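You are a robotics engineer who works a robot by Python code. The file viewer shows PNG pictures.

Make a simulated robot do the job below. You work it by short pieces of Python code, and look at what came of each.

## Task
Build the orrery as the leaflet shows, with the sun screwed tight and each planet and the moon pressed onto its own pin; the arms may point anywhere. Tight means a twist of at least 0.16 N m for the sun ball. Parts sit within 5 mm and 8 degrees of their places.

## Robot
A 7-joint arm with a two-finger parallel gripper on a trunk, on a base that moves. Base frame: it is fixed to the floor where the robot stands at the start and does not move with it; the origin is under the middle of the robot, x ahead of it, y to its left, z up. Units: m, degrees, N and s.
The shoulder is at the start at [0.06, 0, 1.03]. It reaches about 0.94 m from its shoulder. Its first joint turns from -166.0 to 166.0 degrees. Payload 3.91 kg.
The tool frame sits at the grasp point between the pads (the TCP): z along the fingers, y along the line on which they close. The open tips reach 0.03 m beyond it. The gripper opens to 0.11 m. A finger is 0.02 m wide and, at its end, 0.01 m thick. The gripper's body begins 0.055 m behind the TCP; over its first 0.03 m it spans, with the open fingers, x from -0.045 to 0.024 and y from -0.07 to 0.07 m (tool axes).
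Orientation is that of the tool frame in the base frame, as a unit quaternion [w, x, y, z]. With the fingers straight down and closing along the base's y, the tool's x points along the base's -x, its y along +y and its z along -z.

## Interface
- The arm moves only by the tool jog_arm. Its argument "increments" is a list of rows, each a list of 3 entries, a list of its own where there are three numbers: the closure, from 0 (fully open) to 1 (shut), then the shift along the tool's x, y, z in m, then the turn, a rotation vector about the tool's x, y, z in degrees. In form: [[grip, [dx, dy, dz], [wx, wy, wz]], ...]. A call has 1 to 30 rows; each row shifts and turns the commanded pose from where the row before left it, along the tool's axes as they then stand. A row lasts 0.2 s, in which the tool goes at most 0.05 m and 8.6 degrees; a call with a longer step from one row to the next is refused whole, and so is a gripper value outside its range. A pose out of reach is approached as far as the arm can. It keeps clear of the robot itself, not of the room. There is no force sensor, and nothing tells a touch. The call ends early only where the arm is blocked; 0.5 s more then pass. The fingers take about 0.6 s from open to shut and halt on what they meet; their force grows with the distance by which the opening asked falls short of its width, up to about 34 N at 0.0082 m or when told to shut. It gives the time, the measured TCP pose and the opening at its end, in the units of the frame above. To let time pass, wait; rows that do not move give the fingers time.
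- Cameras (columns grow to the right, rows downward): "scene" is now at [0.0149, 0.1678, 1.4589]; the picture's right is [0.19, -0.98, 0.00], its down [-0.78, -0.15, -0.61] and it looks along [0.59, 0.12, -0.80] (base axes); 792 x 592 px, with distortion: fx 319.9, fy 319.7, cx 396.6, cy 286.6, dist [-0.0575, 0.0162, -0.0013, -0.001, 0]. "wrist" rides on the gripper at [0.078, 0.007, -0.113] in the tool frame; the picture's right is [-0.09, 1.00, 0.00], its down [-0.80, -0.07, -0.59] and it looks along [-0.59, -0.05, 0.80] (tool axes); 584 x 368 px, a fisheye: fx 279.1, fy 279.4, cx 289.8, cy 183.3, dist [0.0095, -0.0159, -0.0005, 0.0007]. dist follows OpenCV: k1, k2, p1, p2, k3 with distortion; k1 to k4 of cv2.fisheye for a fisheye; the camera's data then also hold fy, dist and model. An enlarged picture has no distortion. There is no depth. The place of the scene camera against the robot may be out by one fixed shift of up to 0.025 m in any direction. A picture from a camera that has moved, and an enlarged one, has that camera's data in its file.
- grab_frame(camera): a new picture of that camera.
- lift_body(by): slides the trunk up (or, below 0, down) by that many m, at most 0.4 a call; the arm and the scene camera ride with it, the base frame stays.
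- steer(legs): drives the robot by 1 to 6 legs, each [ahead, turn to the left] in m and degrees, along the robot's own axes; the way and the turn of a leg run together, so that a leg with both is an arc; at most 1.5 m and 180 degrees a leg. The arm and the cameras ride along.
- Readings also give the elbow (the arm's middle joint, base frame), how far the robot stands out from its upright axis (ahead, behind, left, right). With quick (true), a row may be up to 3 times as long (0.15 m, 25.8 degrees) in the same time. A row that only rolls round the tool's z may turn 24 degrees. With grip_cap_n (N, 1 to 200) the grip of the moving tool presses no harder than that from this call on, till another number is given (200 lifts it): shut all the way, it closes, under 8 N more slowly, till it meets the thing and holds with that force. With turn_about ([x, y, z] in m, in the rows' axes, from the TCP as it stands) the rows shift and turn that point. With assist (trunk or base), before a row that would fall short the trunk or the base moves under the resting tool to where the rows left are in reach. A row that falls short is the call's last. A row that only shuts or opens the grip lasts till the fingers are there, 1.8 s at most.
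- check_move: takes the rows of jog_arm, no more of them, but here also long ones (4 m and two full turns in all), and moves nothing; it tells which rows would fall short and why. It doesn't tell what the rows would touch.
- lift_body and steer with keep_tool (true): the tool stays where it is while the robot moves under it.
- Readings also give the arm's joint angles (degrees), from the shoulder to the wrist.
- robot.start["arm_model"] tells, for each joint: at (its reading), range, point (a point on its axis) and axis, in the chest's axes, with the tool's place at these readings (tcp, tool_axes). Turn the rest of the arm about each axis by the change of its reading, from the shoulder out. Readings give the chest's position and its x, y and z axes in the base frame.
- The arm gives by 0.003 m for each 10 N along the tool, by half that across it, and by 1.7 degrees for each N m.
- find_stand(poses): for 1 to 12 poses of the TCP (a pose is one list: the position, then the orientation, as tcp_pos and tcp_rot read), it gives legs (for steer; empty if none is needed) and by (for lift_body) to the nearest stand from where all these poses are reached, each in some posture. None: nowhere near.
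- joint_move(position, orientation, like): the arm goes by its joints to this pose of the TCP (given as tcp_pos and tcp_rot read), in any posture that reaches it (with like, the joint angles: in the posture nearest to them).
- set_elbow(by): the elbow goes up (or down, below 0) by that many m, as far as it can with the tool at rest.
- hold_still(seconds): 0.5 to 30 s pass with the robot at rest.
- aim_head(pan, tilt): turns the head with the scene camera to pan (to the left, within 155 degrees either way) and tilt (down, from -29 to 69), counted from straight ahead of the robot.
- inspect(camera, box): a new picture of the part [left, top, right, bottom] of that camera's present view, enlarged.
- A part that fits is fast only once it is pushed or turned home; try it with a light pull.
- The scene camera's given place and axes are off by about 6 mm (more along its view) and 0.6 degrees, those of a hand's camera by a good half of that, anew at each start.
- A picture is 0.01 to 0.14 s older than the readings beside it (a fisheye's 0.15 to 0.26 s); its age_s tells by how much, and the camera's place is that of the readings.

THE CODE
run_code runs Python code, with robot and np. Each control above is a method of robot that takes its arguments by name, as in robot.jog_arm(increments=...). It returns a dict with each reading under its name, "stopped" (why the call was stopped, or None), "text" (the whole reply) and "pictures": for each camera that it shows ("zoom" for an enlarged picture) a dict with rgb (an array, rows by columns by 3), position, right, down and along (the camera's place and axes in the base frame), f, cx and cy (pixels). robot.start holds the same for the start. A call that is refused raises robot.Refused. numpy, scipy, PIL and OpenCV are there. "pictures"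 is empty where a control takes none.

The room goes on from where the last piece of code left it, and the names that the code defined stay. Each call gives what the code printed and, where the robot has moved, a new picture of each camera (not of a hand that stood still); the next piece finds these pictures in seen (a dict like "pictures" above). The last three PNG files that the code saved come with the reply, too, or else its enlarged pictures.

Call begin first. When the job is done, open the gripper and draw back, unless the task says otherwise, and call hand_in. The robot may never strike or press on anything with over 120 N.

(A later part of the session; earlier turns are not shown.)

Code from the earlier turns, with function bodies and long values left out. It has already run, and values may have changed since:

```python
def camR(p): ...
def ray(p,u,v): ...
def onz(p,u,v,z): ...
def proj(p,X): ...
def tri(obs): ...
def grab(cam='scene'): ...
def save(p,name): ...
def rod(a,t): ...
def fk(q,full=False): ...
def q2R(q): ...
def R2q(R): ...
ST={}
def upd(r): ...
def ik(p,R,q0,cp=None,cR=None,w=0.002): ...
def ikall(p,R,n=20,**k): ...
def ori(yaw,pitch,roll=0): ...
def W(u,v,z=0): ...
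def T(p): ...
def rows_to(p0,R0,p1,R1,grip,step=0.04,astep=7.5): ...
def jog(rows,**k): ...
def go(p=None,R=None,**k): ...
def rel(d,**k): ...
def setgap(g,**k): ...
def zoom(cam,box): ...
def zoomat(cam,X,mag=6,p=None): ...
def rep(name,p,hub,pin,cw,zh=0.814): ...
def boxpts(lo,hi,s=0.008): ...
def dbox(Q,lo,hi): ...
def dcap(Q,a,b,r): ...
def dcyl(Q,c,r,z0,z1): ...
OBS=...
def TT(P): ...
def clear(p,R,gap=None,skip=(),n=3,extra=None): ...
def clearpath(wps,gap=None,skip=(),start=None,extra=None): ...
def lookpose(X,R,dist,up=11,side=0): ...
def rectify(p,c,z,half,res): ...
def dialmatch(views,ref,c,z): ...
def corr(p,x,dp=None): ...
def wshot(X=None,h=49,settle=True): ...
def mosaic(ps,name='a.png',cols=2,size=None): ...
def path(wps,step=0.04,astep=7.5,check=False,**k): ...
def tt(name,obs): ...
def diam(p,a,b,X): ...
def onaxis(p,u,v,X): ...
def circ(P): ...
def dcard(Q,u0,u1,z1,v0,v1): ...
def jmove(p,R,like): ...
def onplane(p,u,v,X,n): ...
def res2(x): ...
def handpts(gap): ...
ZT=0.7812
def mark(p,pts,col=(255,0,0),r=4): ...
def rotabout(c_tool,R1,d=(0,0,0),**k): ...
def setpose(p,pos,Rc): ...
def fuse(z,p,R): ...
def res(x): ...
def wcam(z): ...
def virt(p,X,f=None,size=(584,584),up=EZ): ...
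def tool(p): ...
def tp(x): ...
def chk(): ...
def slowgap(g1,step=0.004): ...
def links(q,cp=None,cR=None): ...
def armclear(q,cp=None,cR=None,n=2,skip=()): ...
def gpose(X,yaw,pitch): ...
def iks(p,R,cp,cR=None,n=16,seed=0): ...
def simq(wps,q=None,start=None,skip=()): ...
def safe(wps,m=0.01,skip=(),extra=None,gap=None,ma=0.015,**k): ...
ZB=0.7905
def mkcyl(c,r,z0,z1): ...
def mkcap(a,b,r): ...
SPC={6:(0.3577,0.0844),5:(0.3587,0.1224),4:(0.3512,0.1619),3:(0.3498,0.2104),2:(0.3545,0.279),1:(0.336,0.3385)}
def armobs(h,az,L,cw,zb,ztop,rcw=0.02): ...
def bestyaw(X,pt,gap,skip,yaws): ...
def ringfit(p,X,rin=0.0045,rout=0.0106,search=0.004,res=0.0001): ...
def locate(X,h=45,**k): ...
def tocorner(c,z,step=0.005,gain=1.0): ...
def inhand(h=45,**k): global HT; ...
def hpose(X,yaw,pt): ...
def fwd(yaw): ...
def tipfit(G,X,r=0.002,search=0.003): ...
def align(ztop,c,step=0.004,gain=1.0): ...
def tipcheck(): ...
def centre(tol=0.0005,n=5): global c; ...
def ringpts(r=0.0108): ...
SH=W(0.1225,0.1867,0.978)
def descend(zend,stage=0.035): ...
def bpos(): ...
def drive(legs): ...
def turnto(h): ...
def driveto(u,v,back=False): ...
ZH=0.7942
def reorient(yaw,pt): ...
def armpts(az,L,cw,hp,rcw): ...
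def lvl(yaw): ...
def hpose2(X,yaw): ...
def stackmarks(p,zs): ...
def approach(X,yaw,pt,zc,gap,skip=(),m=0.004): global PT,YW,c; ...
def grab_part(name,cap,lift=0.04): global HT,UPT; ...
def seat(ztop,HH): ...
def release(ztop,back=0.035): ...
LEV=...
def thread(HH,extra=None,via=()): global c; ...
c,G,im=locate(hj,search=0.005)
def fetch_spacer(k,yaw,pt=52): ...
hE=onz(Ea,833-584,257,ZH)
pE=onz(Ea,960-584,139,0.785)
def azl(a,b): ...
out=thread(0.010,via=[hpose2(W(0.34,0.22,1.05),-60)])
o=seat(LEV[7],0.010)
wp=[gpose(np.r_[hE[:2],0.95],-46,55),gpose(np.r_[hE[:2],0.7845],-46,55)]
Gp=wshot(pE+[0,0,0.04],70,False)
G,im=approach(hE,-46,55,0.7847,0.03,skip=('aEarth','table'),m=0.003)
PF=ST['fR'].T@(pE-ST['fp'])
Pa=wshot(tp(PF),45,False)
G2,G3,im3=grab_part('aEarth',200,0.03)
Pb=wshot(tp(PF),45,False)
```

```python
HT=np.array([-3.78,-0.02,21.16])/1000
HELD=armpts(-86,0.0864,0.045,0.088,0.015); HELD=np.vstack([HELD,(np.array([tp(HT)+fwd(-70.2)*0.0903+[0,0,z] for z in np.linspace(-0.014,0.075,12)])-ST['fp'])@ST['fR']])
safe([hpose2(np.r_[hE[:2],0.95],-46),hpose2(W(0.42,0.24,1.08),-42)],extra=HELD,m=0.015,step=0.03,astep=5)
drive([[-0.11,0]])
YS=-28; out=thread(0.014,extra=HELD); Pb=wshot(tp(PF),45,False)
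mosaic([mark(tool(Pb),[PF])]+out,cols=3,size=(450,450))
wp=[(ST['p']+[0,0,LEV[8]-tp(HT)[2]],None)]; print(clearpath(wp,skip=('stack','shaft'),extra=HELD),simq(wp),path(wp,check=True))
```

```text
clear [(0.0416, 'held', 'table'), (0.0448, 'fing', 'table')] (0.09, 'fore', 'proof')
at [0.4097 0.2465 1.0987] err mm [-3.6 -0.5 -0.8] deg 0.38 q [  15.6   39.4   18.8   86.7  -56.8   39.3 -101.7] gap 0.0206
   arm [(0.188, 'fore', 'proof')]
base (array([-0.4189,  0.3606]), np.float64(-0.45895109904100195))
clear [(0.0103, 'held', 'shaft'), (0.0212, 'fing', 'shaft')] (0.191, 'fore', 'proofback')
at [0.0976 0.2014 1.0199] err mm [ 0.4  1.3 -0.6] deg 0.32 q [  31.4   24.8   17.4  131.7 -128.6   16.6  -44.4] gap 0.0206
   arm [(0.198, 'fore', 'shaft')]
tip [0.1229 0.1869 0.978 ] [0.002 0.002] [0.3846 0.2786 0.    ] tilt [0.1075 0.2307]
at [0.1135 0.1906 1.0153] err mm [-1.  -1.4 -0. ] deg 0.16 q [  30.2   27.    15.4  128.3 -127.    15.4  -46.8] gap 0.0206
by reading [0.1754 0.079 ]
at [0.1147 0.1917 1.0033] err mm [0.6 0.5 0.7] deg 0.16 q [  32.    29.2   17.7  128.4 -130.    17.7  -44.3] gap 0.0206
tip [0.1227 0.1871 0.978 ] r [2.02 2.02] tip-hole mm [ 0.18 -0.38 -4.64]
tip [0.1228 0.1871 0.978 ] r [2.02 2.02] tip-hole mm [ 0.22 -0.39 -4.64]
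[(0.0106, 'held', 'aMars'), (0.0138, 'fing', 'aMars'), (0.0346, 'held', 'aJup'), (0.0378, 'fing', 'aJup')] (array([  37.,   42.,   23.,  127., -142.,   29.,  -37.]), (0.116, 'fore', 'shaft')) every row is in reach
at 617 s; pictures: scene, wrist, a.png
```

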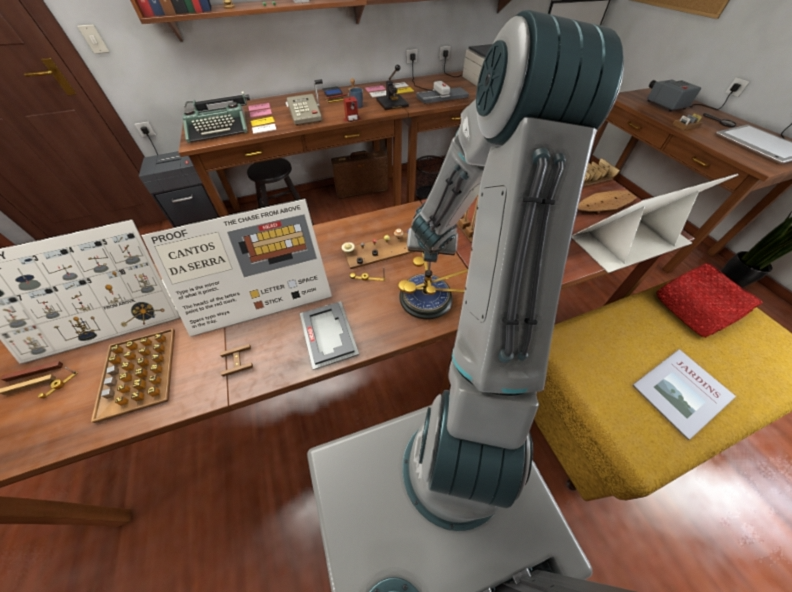

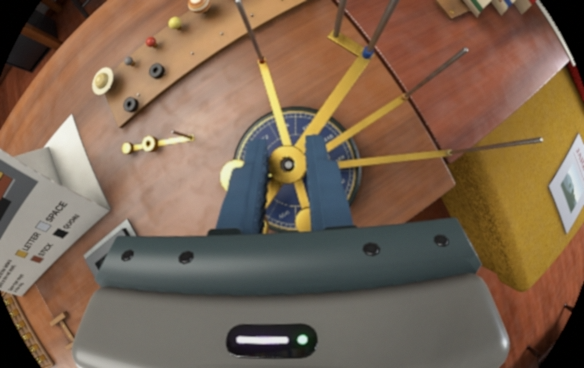

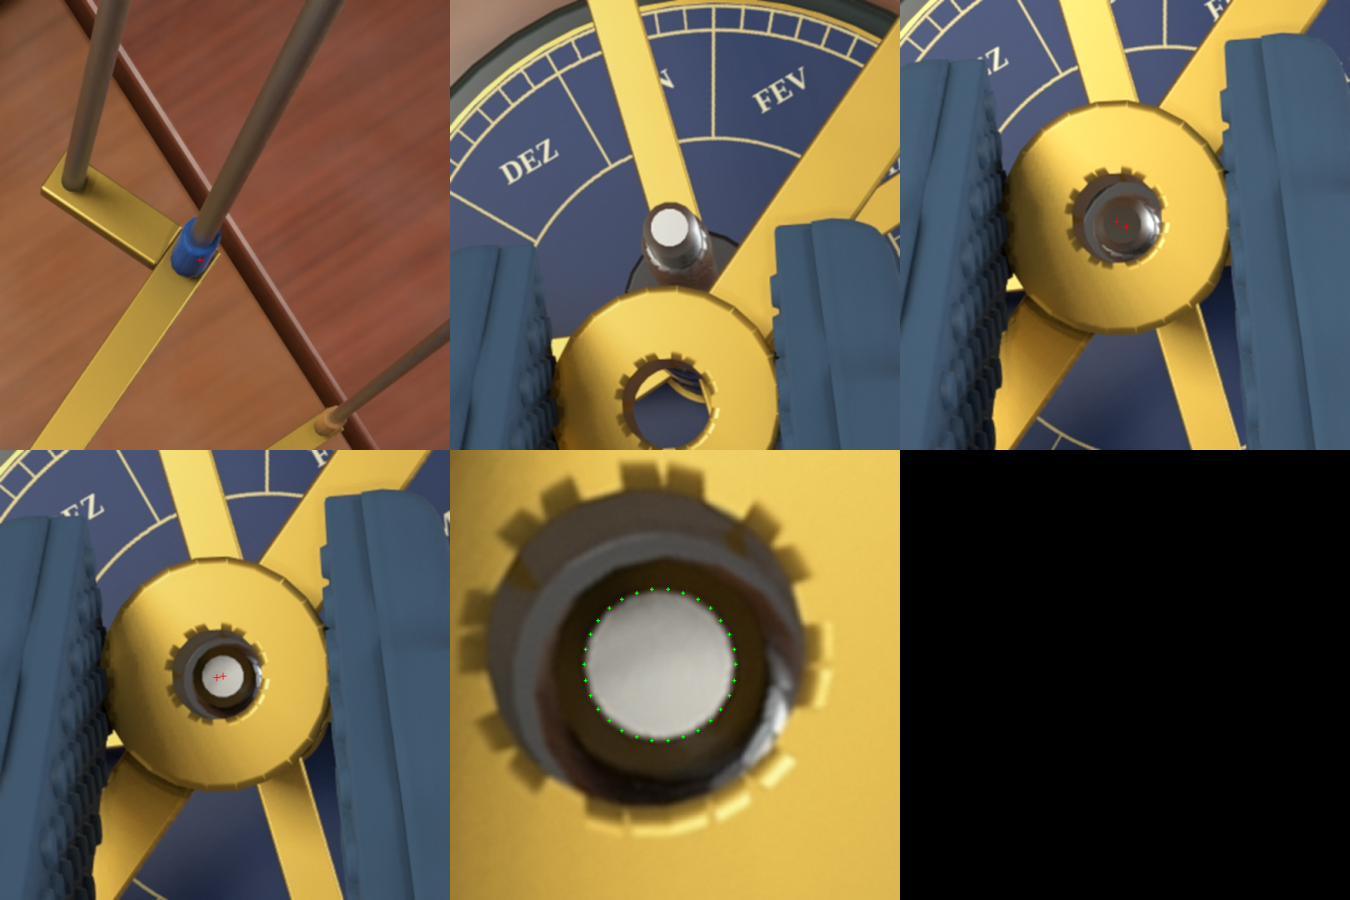

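```python
o=seat(LEV[8],0.014); o.append(release(LEV[8])); mosaic(o,cols=3,size=(500,500))
OBS['aEarth']=armobs(T(SH),-68,0.0864,0.045,LEV[7],0.987,0.015); pm=T(SH+fwd(-52)*0.0903); OBS['aMoonpin']=mkcap([*pm[:2],LEV[7]],[*pm[:2],0.987],0.003); OBS['stack']=mkcyl(T(SH),0.011,0.81,LEV[8])
safe([(np.r_[ST['p'][:2],1.10],None),gpose(W(0.27,0.28,1.05),-35,55)],m=0.015)
c2,G,im2=locate(W(*SPC[2],0.8005),h=30); c1,G,im1=locate(W(*SPC[1],0.8005),h=30); cv_,G,imv=locate(W(0.263,0.337,ZH),h=30); mosaic([im2,im1,imv],'b.png',cols=3)
for k in (2,1):
    for yw in (-45,-35,-25,-15,-5,5,15):
        wp=[gpose(W(*SPC[k],0.90),yw,55),gpose(W(*SPC[k],0.7935),yw,55)]
        print(k,yw,clear(*wp[-1],0.028,skip=('sp%d'%k,'board','table'),n=2),simq(wp))
```

```text
at [0.1152 0.1912 0.9868] err mm [ 0.5 -0.4 -1. ] deg 0.16 q [  33.6   31.8   19.6  128.4 -133.2   20.3  -42.1] gap 0.0206
after shoulder: shift in hand mm [ 0.36 -0.09  0.  ] hole [0.1235 0.1875 0.968 ]
at [0.1129 0.1915 0.9593] err mm [-1.8  0.1  0.1] deg 0.11 q [  36.1   36.6   22.3  128.4 -138.4   24.8  -38.7] gap 0.0207
   hole [0.1218 0.1867 0.9408] off [-0.6 -0.2] [(0.139, 'fore', 'shaft')]
at [0.1135 0.1913 0.9339] err mm [ 0.5 -0.1  3.2] deg 0.00 q [  37.1   41.3   23.4  127.8 -141.8   28.7  -36.7] gap 0.0207
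   hole [0.122  0.1871 0.9149] off [-0.6  0.3] [(0.12, 'fore', 'shaft')]
gap 0.0309
at [0.0833 0.2075 0.9663] err mm [0.9 0.6 0.6] deg 0.00 q [  38.1   33.9   25.1  134.6 -140.5   27.7  -35.4] gap 0.0309
at [0.0566 0.2209 0.967 ] err mm [ 0.  -0.7  0.7] deg 0.11 q [  39.4   32.7   27.3  139.7 -142.5   31.1  -32.1] gap 0.0309
clear [(0.0424, 'fing', 'aEarth'), (0.0455, 'fing', 'shaft')] (0.163, 'fore', 'proofback')
at [0.2616 0.2893 1.0792] err mm [-1.3  3.4 -0.5] deg 0.38 q [ 13.9  34.6  18.6  99.  -63.   32.7 -95.7] gap 0.0309
   arm [(0.163, 'fore', 'proofback')]
found [0.3512 0.2775 0.8005] r mm [ 4.42 10.69] d mm [-2.8 -2.4  0. ]
found [0.3371 0.3362 0.8005] r mm [ 4.45 10.57] d mm [ 1.7 -1.9  0. ]
found [0.2649 0.3393 0.7942] r mm [ 4.05 10.64] d mm [1.2 2.7 0. ]
2 -45 [(-0.0003, 'fing', 'peg2'), (0.0101, 'body', 'aVenus')] (array([  3.,  73.,   7.,  68., -72.,  31., -76.]), (0.035, 'fore', 'proofback'))
2 -35 [(0.0005, 'fing', 'peg2'), (0.0146, 'body', 'aVenus')] (array([  4.,  71.,   6.,  73., -78.,  23., -78.]), (0.052, 'fore', 'proofback'))
2 -25 [(0.0022, 'fing', 'peg2'), (0.0167, 'fing', 'merc')] (array([  4.,  70.,   4.,  76., -86.,  15., -78.]), (0.071, 'fore', 'proofback'))
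2 -15 [(0.0044, 'fing', 'peg2'), (0.0172, 'fing', 'merc')] (array([  6.,  69.,   3.,  78., -99.,   8., -74.]), (0.091, 'fore', 'proofback'))
2 -5 [(0.0063, 'fing', 'peg2'), (0.0163, 'fing', 'peg1')] (array([  -0.,   69.,  -10.,   78.,  -73.,   -8., -101.]), (0.071, 'fore', 'aMars'))
2 5 [(0.0085, 'fing', 'peg2'), (0.0156, 'fing', 'peg1')] (array([  18.,   70.,   15.,   77.,  -79.,    1., -124.]), (0.049, 'fore', 'aMars'))
2 15 [(0.0108, 'fing', 'peg2'), (0.0145, 'fing', 'mars')] (array([  32.,   77.,   37.,   75.,  -72.,   12., -157.]), (0.024, 'fore', 'aMars'))
1 -45 [(-0.0364, 'wrist', 'proofback'), (-0.0077, 'body', 'proofback')] (array([ -3.,  71.,   7.,  73., -74.,  33., -68.]), (-0.025, 'fore', 'proofback'))
1 -35 [(-0.0165, 'wrist', 'proofback'), (-0.0005, 'body', 'proofback')] (array([ -2.,  69.,   5.,  78., -82.,  25., -68.]), (-0.008, 'fore', 'proofback'))
1 -25 [(0.0025, 'body', 'proof'), (0.0055, 'fing', 'peg1')] (array([ -1.,  68.,   4.,  81., -93.,  18., -66.]), (0.012, 'fore', 'proofback'))
1 -15 [(0.0044, 'fing', 'peg1'), (0.008, 'body', 'aVenus')] (array([   4.,   67.,    8.,   83., -109.,   15.,  -63.]), (0.033, 'fore', 'proofback'))
1 -5 [(0.0023, 'fing', 'peg1'), (0.0109, 'body', 'aVenus')] (array([  13.,   68.,   18.,   84., -119.,   15.,  -71.]), (0.054, 'fore', 'proofback'))
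1 5 [(0.001, 'fing', 'peg1'), (0.019, 'body', 'aVenus')] (array([  20.,   70.,   27.,   84., -118.,   13.,  -89.]), (0.077, 'fore', 'proofback'))
1 15 [(-0.0003, 'fing', 'peg1'), (0.0246, 'body', 'aVenus')] (array([  10.,   67.,    8.,   82.,  -75.,   -7., -128.]), (0.084, 'fore', 'shaft'))
at 632 s; pictures: scene, wrist, a.png, b.png
```

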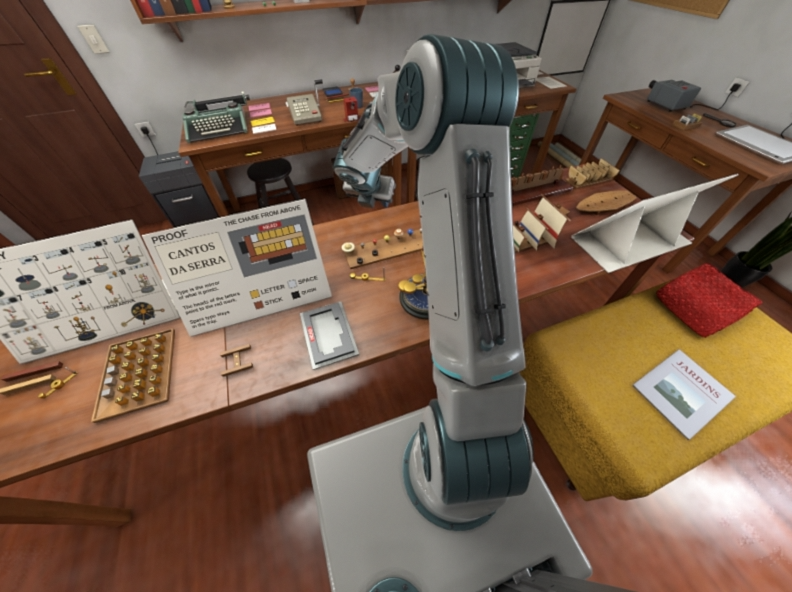

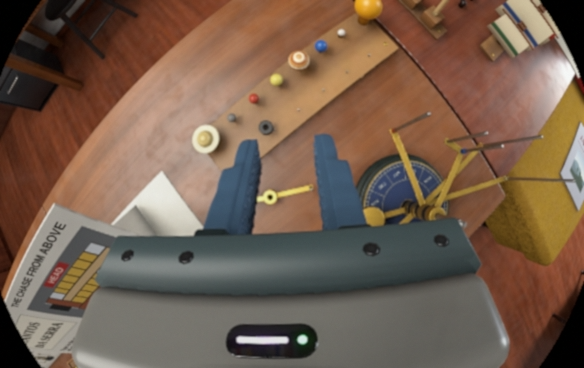

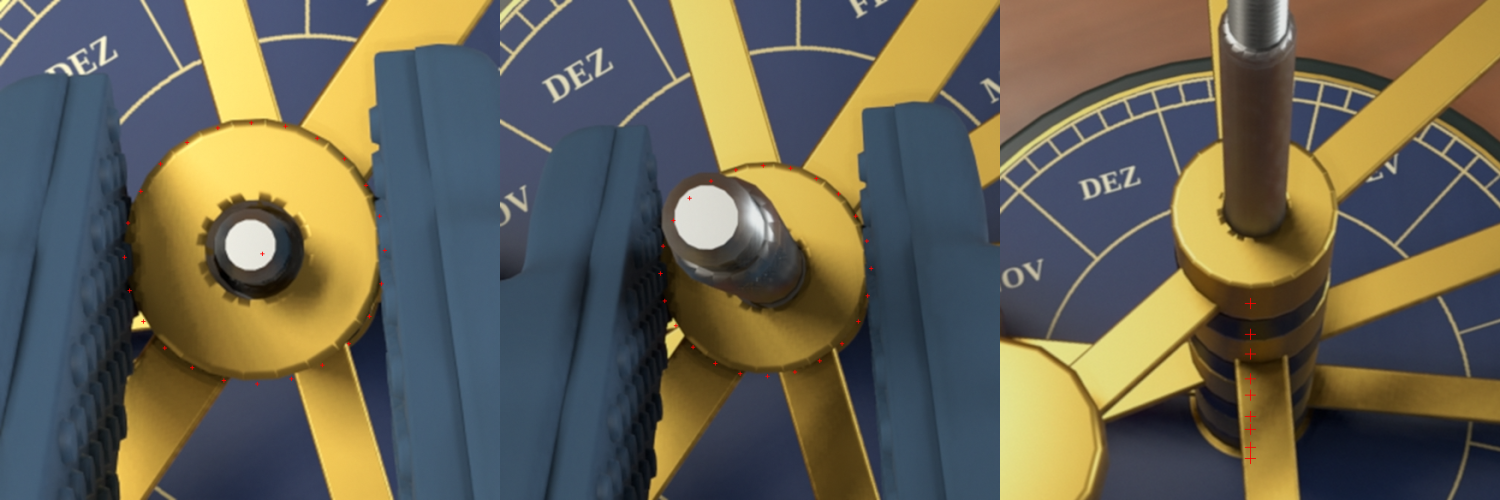

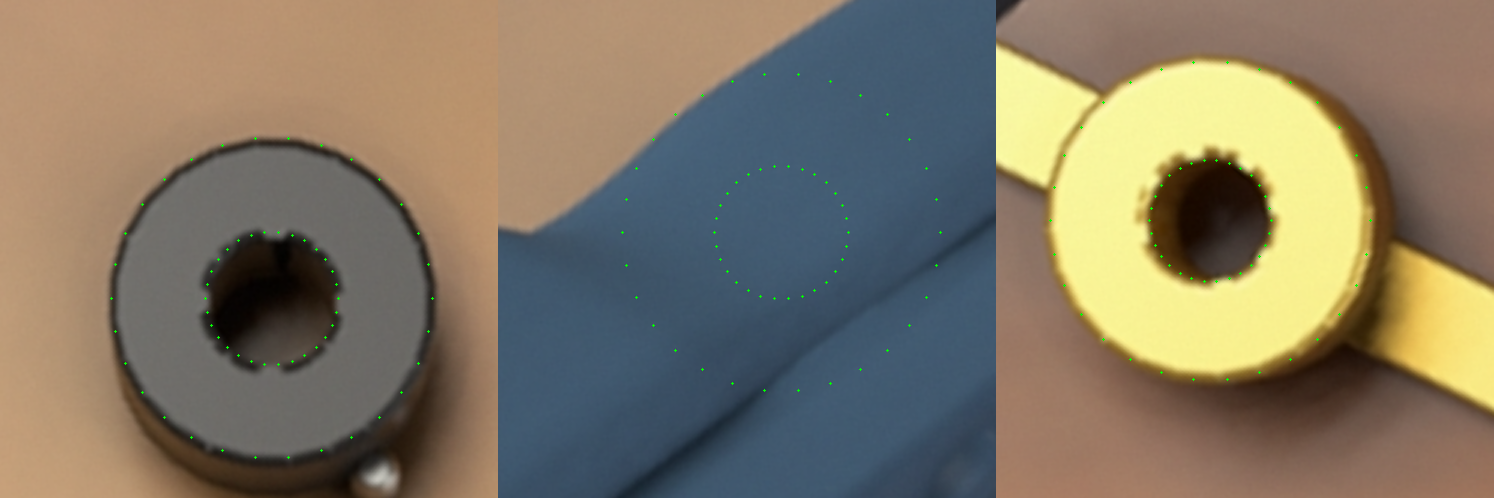

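```python
SPC[2]=tuple(T(c2)[:2]); OBS['sp2']=mkcyl(SPC[2],0.011,ZB,0.8005); hV=cv_.copy()
OBS['aVenus']=armobs(T(hV),-116,0.061,0.04,ZT,0.84,0.01)
bestyaw(W(*SPC[2],0.7935),55,0.028,('sp2','board','table'),(-30,-20,-10))
o=fetch_spacer(2,-18,55)
YS=-60; out=thread(0.010,via=[hpose2(W(0.33,0.27,1.05),-30)])
mosaic(o+out,cols=3,size=(450,450))
```

```text
-30 [(0.0013, 'fing', 'peg2'), (0.0175, 'body', 'aVenus')]
-20 [(0.0027, 'fing', 'peg2'), (0.0185, 'fing', 'peg1')]
-10 [(0.0046, 'fing', 'peg2'), (0.017, 'fing', 'peg1')]
gap 0.0286
clear [(0.0652, 'body', 'aMars'), (0.076, 'fing', 'aMars')] (0.092, 'fore', 'proofback')
at [0.3412 0.2813 0.928 ] err mm [-0.8  0.6 -1.7] deg 0.40 q [  13.9   57.2   15.8   83.8  -77.7   18.5 -101. ] gap 0.0286
   arm [(0.092, 'fore', 'proofback')]
clear [(0.0212, 'fing', 'sp2'), (0.0264, 'fing', 'peg2')] (0.087, 'fore', 'proofback')
at [0.3436 0.2798 0.853 ] err mm [ 1.9 -0.2  1.3] deg 0.54 q [  7.5  64.9   5.5  80.4 -90.6  10.8 -82.2] gap 0.0286
   arm [(0.089, 'fore', 'proofback')]
found [0.3517 0.2785 0.8005] r mm [ 4.6  10.57] d mm [0.2 1.1 0. ]
at [0.3437 0.2797 0.8529] err mm [ 0.1 -0.  -0.2] deg 0.41 q [  7.4  65.    5.5  80.3 -90.2  11.3 -82.2] gap 0.0286
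found [0.3519 0.2785 0.8005] r mm [ 4.61 10.59] d mm [0.2 0.1 0. ]
final clearance [(0.0025, 'fing', 'peg2'), (0.0177, 'fing', 'peg1')]
Traceback (most recent call last):
  File "code99", line 5, in <module>
    o=fetch_spacer(2,-18,55)
  File "code87", line 6, in fetch_spacer
    G,im=approach(W(*SPC[k],0.8005),yaw,pt,0.7935,0.028,skip=('sp%d'%k,'board','table'),m=0.003); print(armclear(ST['q']))
         ~~~~~~~~^^^^^^^^^^^^^^^^^^^^^^^^^^^^^^^^^^^^^^^^^^^^^^^^^^^^^^^^^^^^^^^^^^^^^^^^^^^^^^^
  File "code76", line 9, in approach
    if cl[0][0]<m: raise RuntimeError('tight')
                   ^^^^^^^^^^^^^^^^^^^^^^^^^^^
RuntimeError: tight
at 637 s; pictures: scene, wrist, 1395_zoom.png, 1402_zoom.png
```

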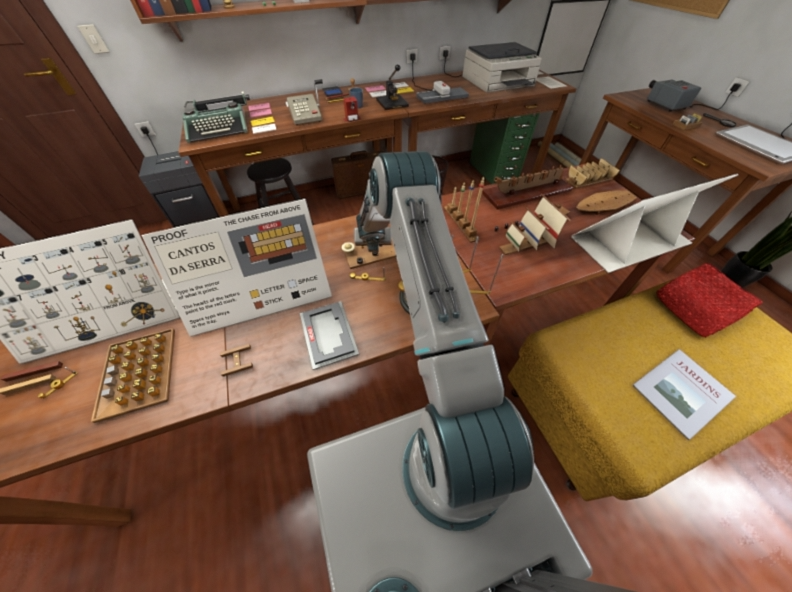

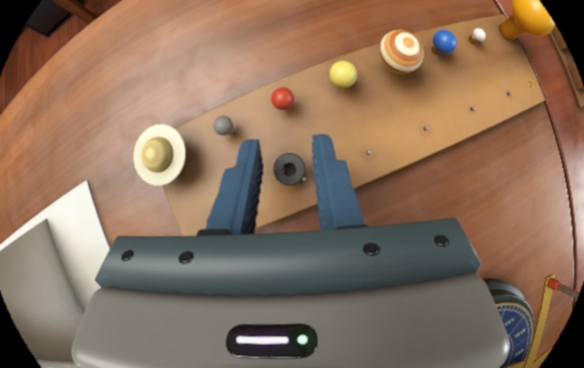

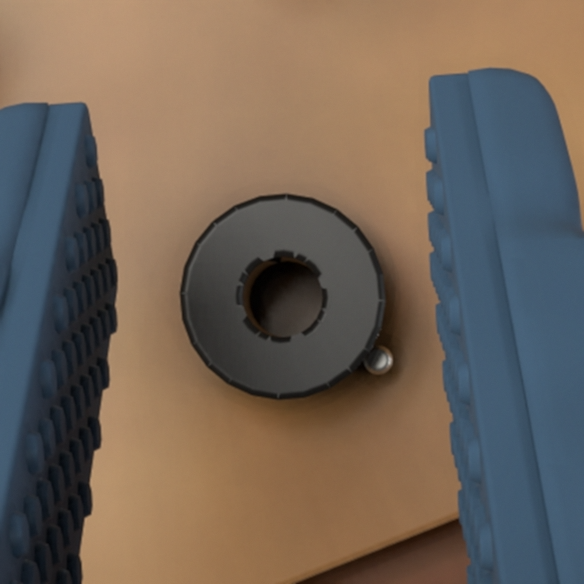

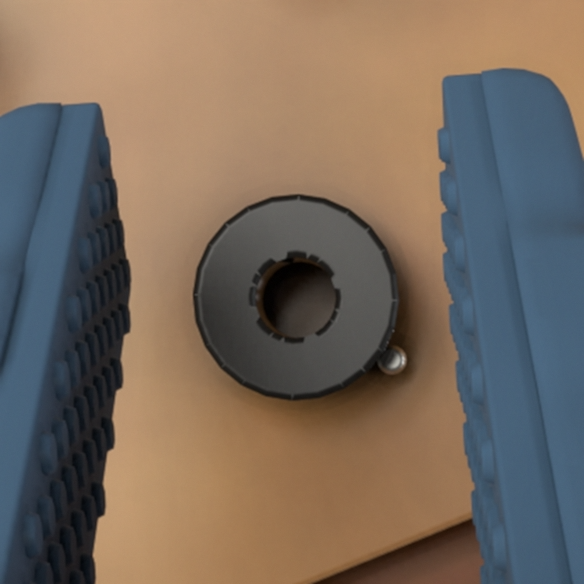

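```python
G,im=approach(c,-18,55,0.7938,0.028,skip=('sp2','board','table'),m=0.002); print(armclear(ST['q']))
G2,G3,im3=grab_part('sp2',20)
YS=-60; out=thread(0.010,via=[hpose2(W(0.33,0.27,1.05),-30)])
mosaic([G,G3]+out,cols=3,size=(450,450))
```

```text
found [0.3518 0.2785 0.8005] r mm [ 4.61 10.6 ] d mm [-0.1  0.   0. ]
at [0.3439 0.28   0.8528] err mm [ 0.1  0.3 -0.1] deg 0.38 q [  7.3  65.    5.7  80.1 -89.4  11.8 -83.2] gap 0.0286
found [0.3509 0.2788 0.8005] r mm [ 4.6  10.56] d mm [-0.9 -0.   0. ]
final clearance [(0.0019, 'fing', 'peg2'), (0.0171, 'fing', 'peg1')]
Traceback (most recent call last):
  File "code100", line 2, in <module>
    G,im=approach(c,-18,55,0.7938,0.028,skip=('sp2','board','table'),m=0.002); print(armclear(ST['q']))
         ~~~~~~~~^^^^^^^^^^^^^^^^^^^^^^^^^^^^^^^^^^^^^^^^^^^^^^^^^^^^^^^^^^^^
  File "code76", line 9, in approach
    if cl[0][0]<m: raise RuntimeError('tight')
                   ^^^^^^^^^^^^^^^^^^^^^^^^^^^
RuntimeError: tight
at 639 s; pictures: scene, wrist, 1406_zoom.png, 1413_zoom.png
```

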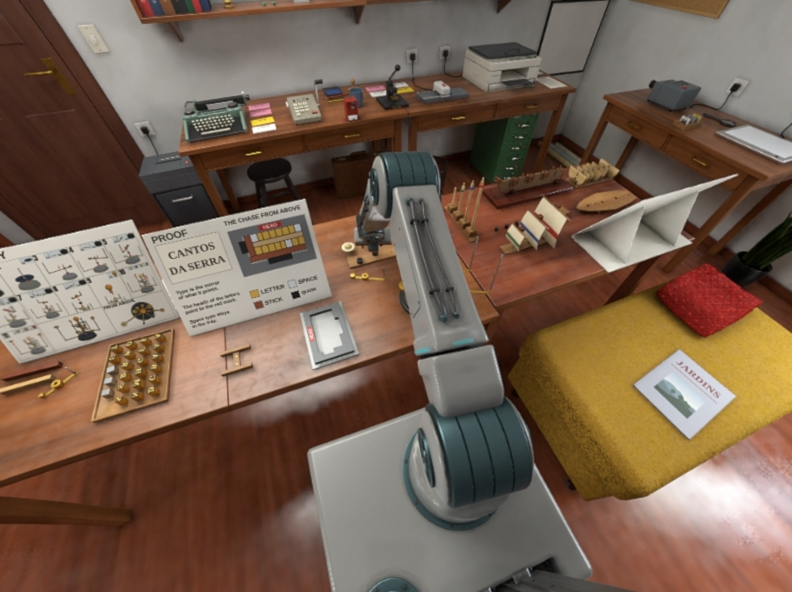

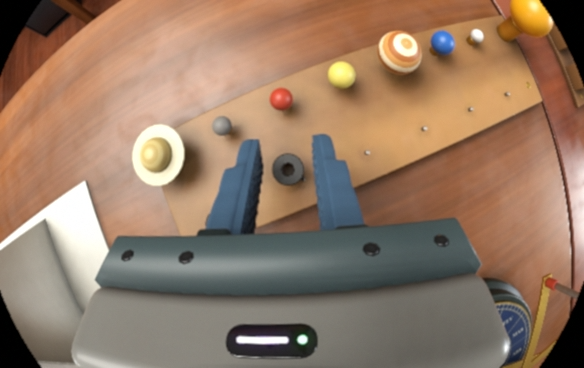

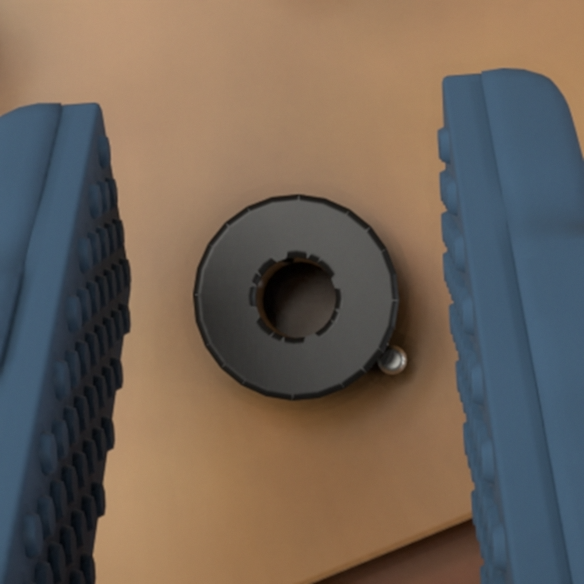

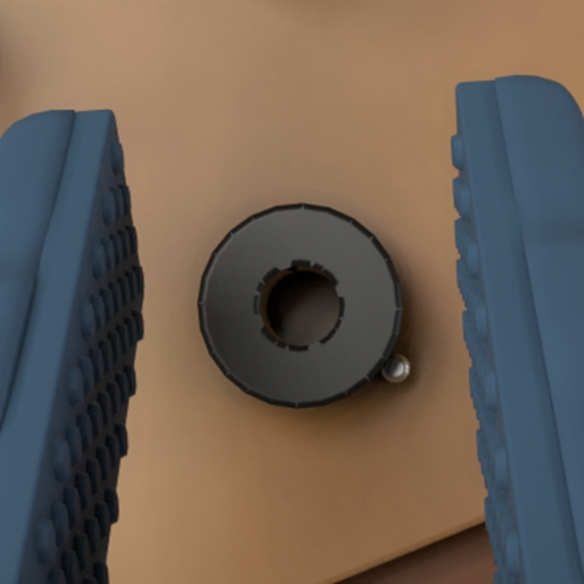

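```python
c,G,im=locate(c,search=0.002); pg=onz(G,397,368,0.7952); print(T(pg),T(pg)-T(c))
OBS['peg2']=mkcyl(T(pg),0.0016,ZB,0.7955)
for g in (0.028,0.021): 
    cl=clear(*gpose(np.r_[c[:2],0.7938],-18,55),g,skip=('sp2','board','table'),n=1); print(cl); assert cl[0][0]>0.0015
G,im=approach(c,-18,55,0.7938,0.028,skip=('sp2','board','table','peg2'),m=0.003); print(armclear(ST['q']))
G2,G3,im3=grab_part('sp2',20)
YS=-60; out=thread(0.010,via=[hpose2(W(0.33,0.27,1.05),-30)])
mosaic([G,G3]+out,cols=3,size=(450,450))
```

```text
found [0.351  0.2786 0.8005] r mm [ 4.63 10.57] d mm [ 0.1 -0.1  0. ]
[0.3393 0.2717 0.7952] [-0.0117 -0.0069 -0.0053]
[(0.0054, 'fing', 'peg2')]
[(0.0045, 'fing', 'peg2')]
found [0.351  0.2787 0.8005] r mm [ 4.61 10.56] d mm [0.  0.1 0. ]
at [0.343  0.279  0.8533] err mm [-0.   0.  -0.2] deg 0.40 q [  7.6  64.9   5.5  80.4 -90.4  10.8 -82.5] gap 0.0286
found [0.351  0.2788 0.8005] r mm [ 4.61 10.57] d mm [-0.   0.1  0. ]
final clearance [(0.0172, 'fing', 'peg1'), (0.02, 'fing', 'merc')]
at [0.3428 0.2824 0.8319] err mm [ 1.1  1.1 -0.7] deg 0.00 q [  6.4  67.2   4.2  79.3 -97.2  10.3 -74.6] gap 0.0286
found [0.3514 0.2787 0.8005] r mm [ 4.57 10.56] d mm [0.4 0.  0. ]
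at [0.3414 0.2811 0.825 ] err mm [-0.8 -1.   2. ] deg 0.00 q [   6.7   68.2    4.5   78.9 -100.3   10.5  -71.8] gap 0.0286
found [0.3515 0.2782 0.8005] r mm [ 4.51 10.58] d mm [ 0.2 -0.5  0. ]
at [0.3408 0.2816 0.8234] err mm [-1.1  0.7 -0.8] deg 0.00 q [   7.1   68.5    5.2   78.7 -100.8   10.9  -71.8] gap 0.0286
found [0.3513 0.2792 0.8005] r mm [ 4.55 10.59] d mm [-0.5  0.8  0. ]
corner [0.351  0.2796 0.7942] in tool [-5.   0.3 25. ]
[(0.087, 'fore', 'proofback'), (0.096, 'fore', 'aVenus')]
gap 0.021
in hand [-5.09 -0.14 24.99] r [ 4.5  10.63] gap 0.0207
at [0.3403 0.2822 0.8625] err mm [-0.7  0.  -0.6] deg 0.12 q [  7.3  63.5   5.4  81.6 -89.2  10.9 -83.3] gap 0.0207
in hand [-5.11 -0.14 24.98] r [ 4.55 10.65] gap 0.0207
clear [(0.0217, 'fing', 'shaft'), (0.0488, 'fing', 'sat')] (0.084, 'fore', 'proofback')
at [0.1101 0.2128 1.0217] err mm [2.7 0.9 1.3] deg 0.66 q [ 10.9  27.9   5.8 123.2 -79.2  31.  -55.4] gap 0.0207
   arm [(0.189, 'fore', 'proofback')]
tip [0.1228 0.187  0.978 ] [0.002 0.002] [0.2024 0.3241 0.    ] tilt [0.5003 0.2639]
at [0.1097 0.2132 1.0212] err mm [ 0.   0.  -0.2] deg 0.19 q [ 10.8  27.7   5.6 123.7 -80.4  30.2 -53.8] gap 0.0207
tilt [-0.0759 -0.2062]
at [0.1183 0.1961 1.0154] err mm [0.6 0.4 0.8] deg 0.25 q [ 12.1  29.5   4.6 121.7 -81.3  29.  -54.8] gap 0.0207
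by reading [-0.8484 -1.336 ]
at [0.1154 0.1961 1.0156] err mm [-2.3 -0.2  0.1] deg 0.00 q [ 12.1  29.4   4.5 122.  -81.7  28.9 -54.5] gap 0.0207
at [0.1169 0.1941 1.0029] err mm [ 2.  -1.5 -0. ] deg 0.00 q [ 11.5  31.1   3.7 122.1 -84.9  28.3 -50.8] gap 0.0207
tip [0.1221 0.1864 0.978 ] r [2.04 2.04] tip-hole mm [ 0.57  0.94 -1.59]
at [0.1169 0.1957 1.002 ] err mm [-0.9  0.7 -0.7] deg 0.00 q [ 11.4  31.2   3.7 122.  -84.8  28.4 -50.8] gap 0.0207
tip [0.1228 0.1868 0.978 ] r [2.04 2.04] tip-hole mm [ 0.39 -0.12 -0.79]
tip [0.1229 0.1868 0.978 ] r [2.04 2.04] tip-hole mm [ 0.4  -0.1  -0.79]
at 662 s; pictures: scene, wrist, a.png
```

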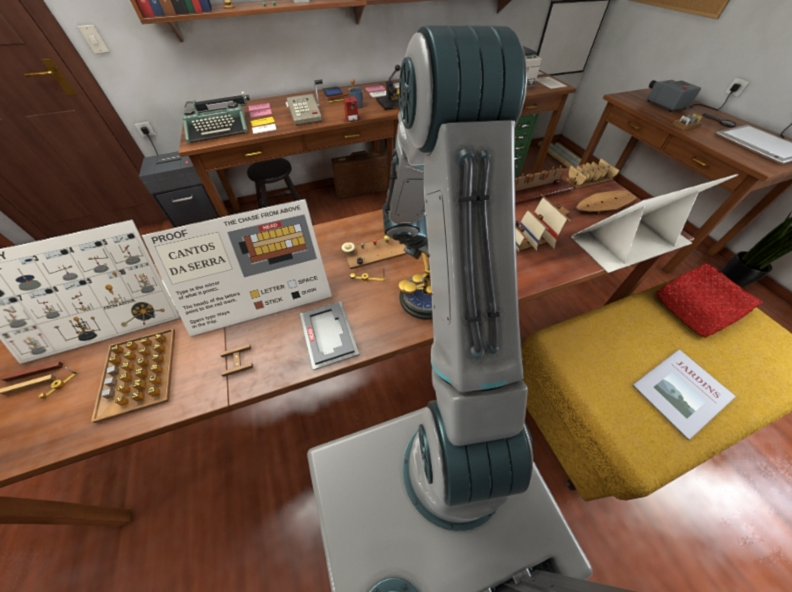

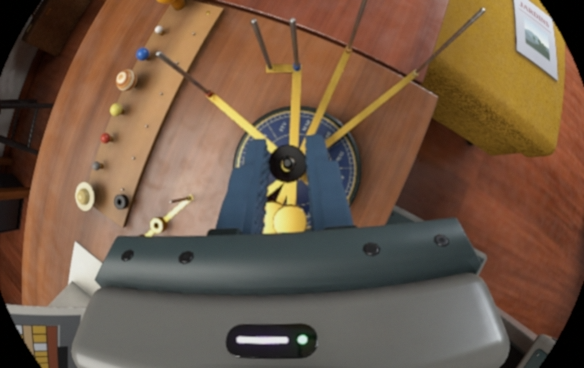

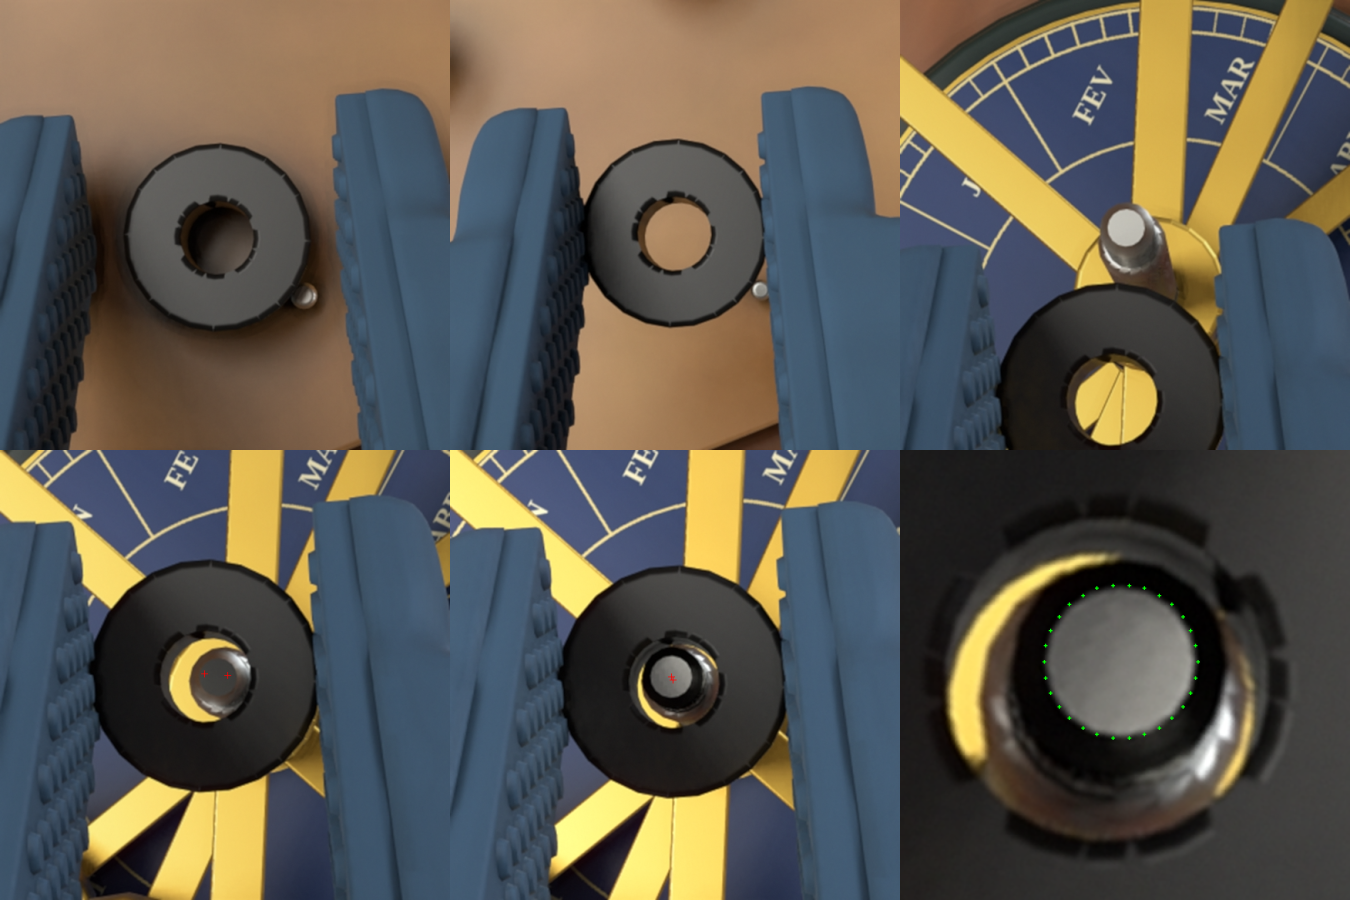

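```python
o=seat(LEV[9],0.010); o.append(release(LEV[9])); OBS['stack']=mkcyl(T(SH),0.011,0.81,LEV[9]); mosaic(o,cols=3,size=(500,500))
for yw in (-45,-35,-25):
    wp=[(np.r_[ST['p'][:2],1.05],None),gpose(np.r_[hV[:2],1.0],yw,55),gpose(np.r_[hV[:2],0.7845],yw,55)]
    print(yw,simq(wp),clear(*wp[-1],0.03,skip=('aVenus','table'),n=3))
```

```text
at [0.118  0.1944 0.9875] err mm [ 1.3 -0.9  0.5] deg 0.00 q [ 10.8  33.1   3.  121.9 -88.2  28.  -46.8] gap 0.0207
after shoulder: shift in hand mm [ 0.01 -0.08  0.  ] hole [0.1229 0.186  0.9641]
at [0.1177 0.1961 0.9679] err mm [-0.6  1.3  1.4] deg 0.15 q [ 11.2  36.    3.6 121.8 -93.8  28.6 -40.7] gap 0.0207
   hole [0.1227 0.1869 0.9449] off [0.2 0.2] [(0.144, 'fore', 'shaft')]
at [0.117  0.1956 0.9472] err mm [-0.4 -0.5  2.1] deg 0.25 q [ 10.8  39.1   3.3 121.5 -99.1  29.1 -34.9] gap 0.0207
   hole [0.1229 0.1871 0.9237] off [0.3 0.5] [(0.128, 'fore', 'shaft')]
gap 0.0295
at [0.0996 0.2259 0.9796] err mm [ 0.2 -0.4  0.8] deg 0.15 q [  8.5  32.8   4.9 126.1 -92.7  30.4 -38.1] gap 0.0295
at [0.0838 0.2523 0.9796] err mm [-0.9  0.1  0. ] deg 0.16 q [  6.   31.5   6.2 129.2 -92.5  32.3 -34.5] gap 0.0295
-45 (array([ -5.,  65.,   5.,  91., -91.,  30., -45.]), (-0.016, 'fore', 'proofback')) [(-0.0085, 'body', 'proofback'), (-0.0068, 'wrist', 'proofback'), (-0.0026, 'body', 'proof')]
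-35 (array([  -2.,   64.,    6.,   95., -107.,   27.,  -41.]), (0.006, 'fore', 'proofback')) [(-0.0013, 'body', 'proofback'), (0.0051, 'body', 'proof'), (0.0119, 'wrist', 'proofback')]
-25 (array([   5.,   64.,   12.,   98., -122.,   27.,  -41.]), (0.028, 'fore', 'proofback')) [(0.012, 'body', 'proofback'), (0.0164, 'body', 'proof'), (0.0321, 'wrist', 'proofback')]
at 672 s; pictures: scene, wrist, a.png
```

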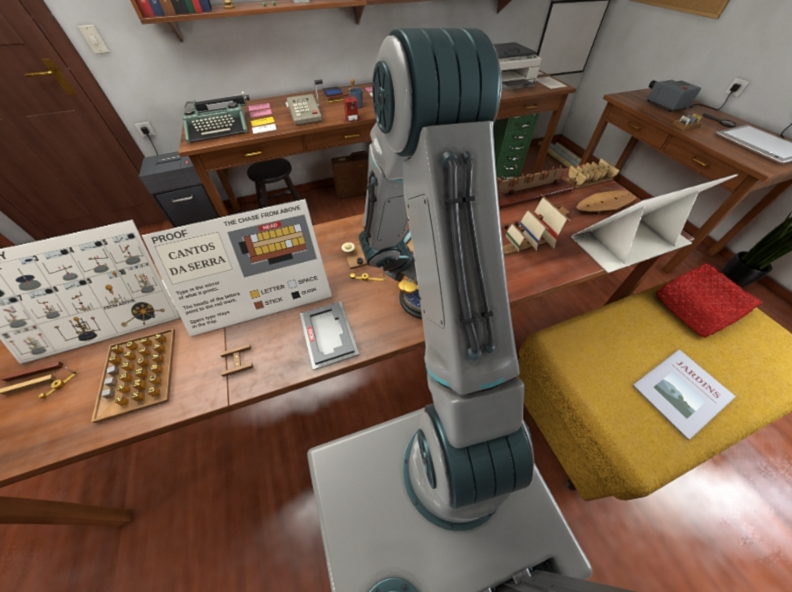

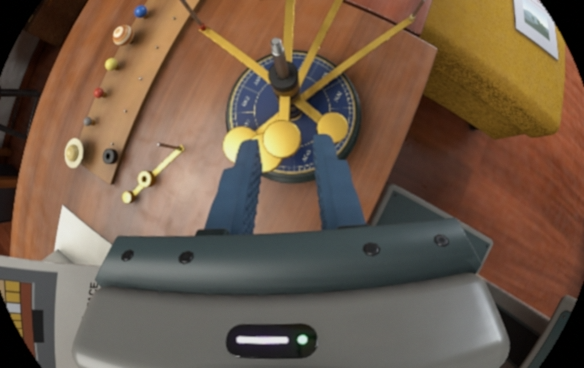

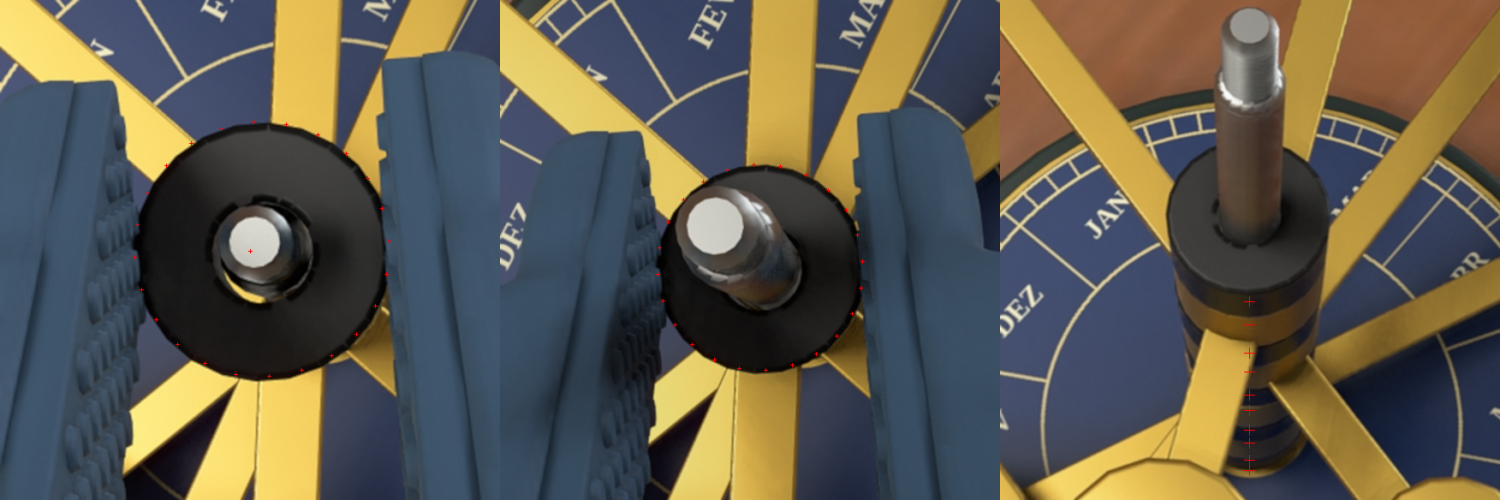

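```python
OBS['proofback']=lambda Q:np.maximum.reduce([dbox(Q,[0.195,0.46,ZT],[0.425,0.9,1.06]),(Q[:,0]-0.425)*0.97+(Q[:,2]-ZT)*0.21,-(Q[:,0]-0.195)*0.854+(Q[:,2]-ZT)*0.52])
print(clear(*gpose(np.r_[hV[:2],0.7845],-18,55),0.03,skip=('table',),n=4))
setgap(0.030)
safe([(np.r_[ST['p'][:2],1.07],None),gpose(np.r_[hV[:2],1.03],-18,55),gpose(np.r_[hV[:2],0.87],-18,55)],m=0.015)
w=wshot(); Gp=wshot(hV+fwd(-116)*0.03,70,False); Gs=wshot(W(0.336,0.3385,0.80),45,False)
safe([gpose(np.r_[hV[:2],0.815],-18,55)],m=0.008)
G,im=approach(hV,-18,55,0.7847,0.03,skip=('aVenus','table'),m=0.003); print(armclear(ST['q']))
PF=ST['fR'].T@(np.r_[(c+fwd(-116)*0.061)[:2],0.785]-ST['fp']); Pa=wshot(tp(PF),45,False)
G2,G3,im3=grab_part('aVenus',200,0.03); Pb=wshot(tp(PF),45,False)
mosaic([G,G3,mark(tool(Pa),[PF]),mark(tool(Pb),[PF])]); mosaic([Gp,Gs],'b.png')
```

```text
[(-0.0012, 'fing', 'aVenus'), (0.025, 'body', 'proof'), (0.0278, 'body', 'proofback'), (0.0318, 'body', 'aVenus')]
gap 0.0295
clear [(0.0416, 'body', 'proofback'), (0.0435, 'fing', 'aVenus')] (0.137, 'fore', 'proofback')
at [0.2559 0.3448 0.8984] err mm [-0.2  2.5 -1.3] deg 0.40 q [   7.8   52.3   13.7  103.6 -117.    21.9  -52.8] gap 0.0295
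   arm [(0.135, 'fore', 'proofback')]
clear [(0.0196, 'fing', 'aVenus'), (0.0299, 'body', 'proofback')] (0.108, 'fore', 'proofback')
at [0.2554 0.3416 0.8452] err mm [ 0.1 -0.7  0.5] deg 0.15 q [  10.1   59.9   16.4  100.8 -125.8   25.7  -46.4] gap 0.0295
   arm [(0.107, 'fore', 'proofback')]
found [0.265  0.3401 0.7942] r mm [ 4.07 10.39] d mm [-0.1  0.8  0. ]
found [0.265  0.34   0.7942] r mm [ 4.09 10.94] d mm [ 0.  -0.2  0. ]
final clearance [(0.0244, 'body', 'proof'), (0.0272, 'body', 'proofback')]
at [0.2551 0.3416 0.8262] err mm [ 0.7 -1.7 -0.1] deg 0.00 q [  10.6   62.5   17.    99.8 -128.2   26.9  -44.9] gap 0.0295
found [0.2649 0.3402 0.7942] r mm [ 4.14 10.66] d mm [-0.1  0.2  0. ]
at [0.2547 0.3436 0.8134] err mm [-0.8  0.6 -1.3] deg 0.16 q [  10.6   64.1   17.2   99.  -129.3   27.6  -44.2] gap 0.0295
found [0.264  0.3407 0.7942] r mm [ 4.05 10.28] d mm [-1.   0.3  0. ]
corner [0.2635 0.341  0.7845] in tool [-3.   0.1 22.3]
[(0.092, 'fore', 'proofback'), (0.102, 'fore', 'aEarth')]
gap 0.0209
in hand [-3.25  0.   22.14] r [ 4.12 10.62] gap 0.0209
at [0.2548 0.3428 0.8439] err mm [ 0.4 -0.7  0.6] deg 0.16 q [   9.9   59.8   16.3  101.  -125.7   25.7  -46.2] gap 0.0209
in hand [-3.04  0.03 22.28] r [ 4.18 10.26] gap 0.0209
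at 684 s; pictures: scene, wrist, a.png, b.png
```

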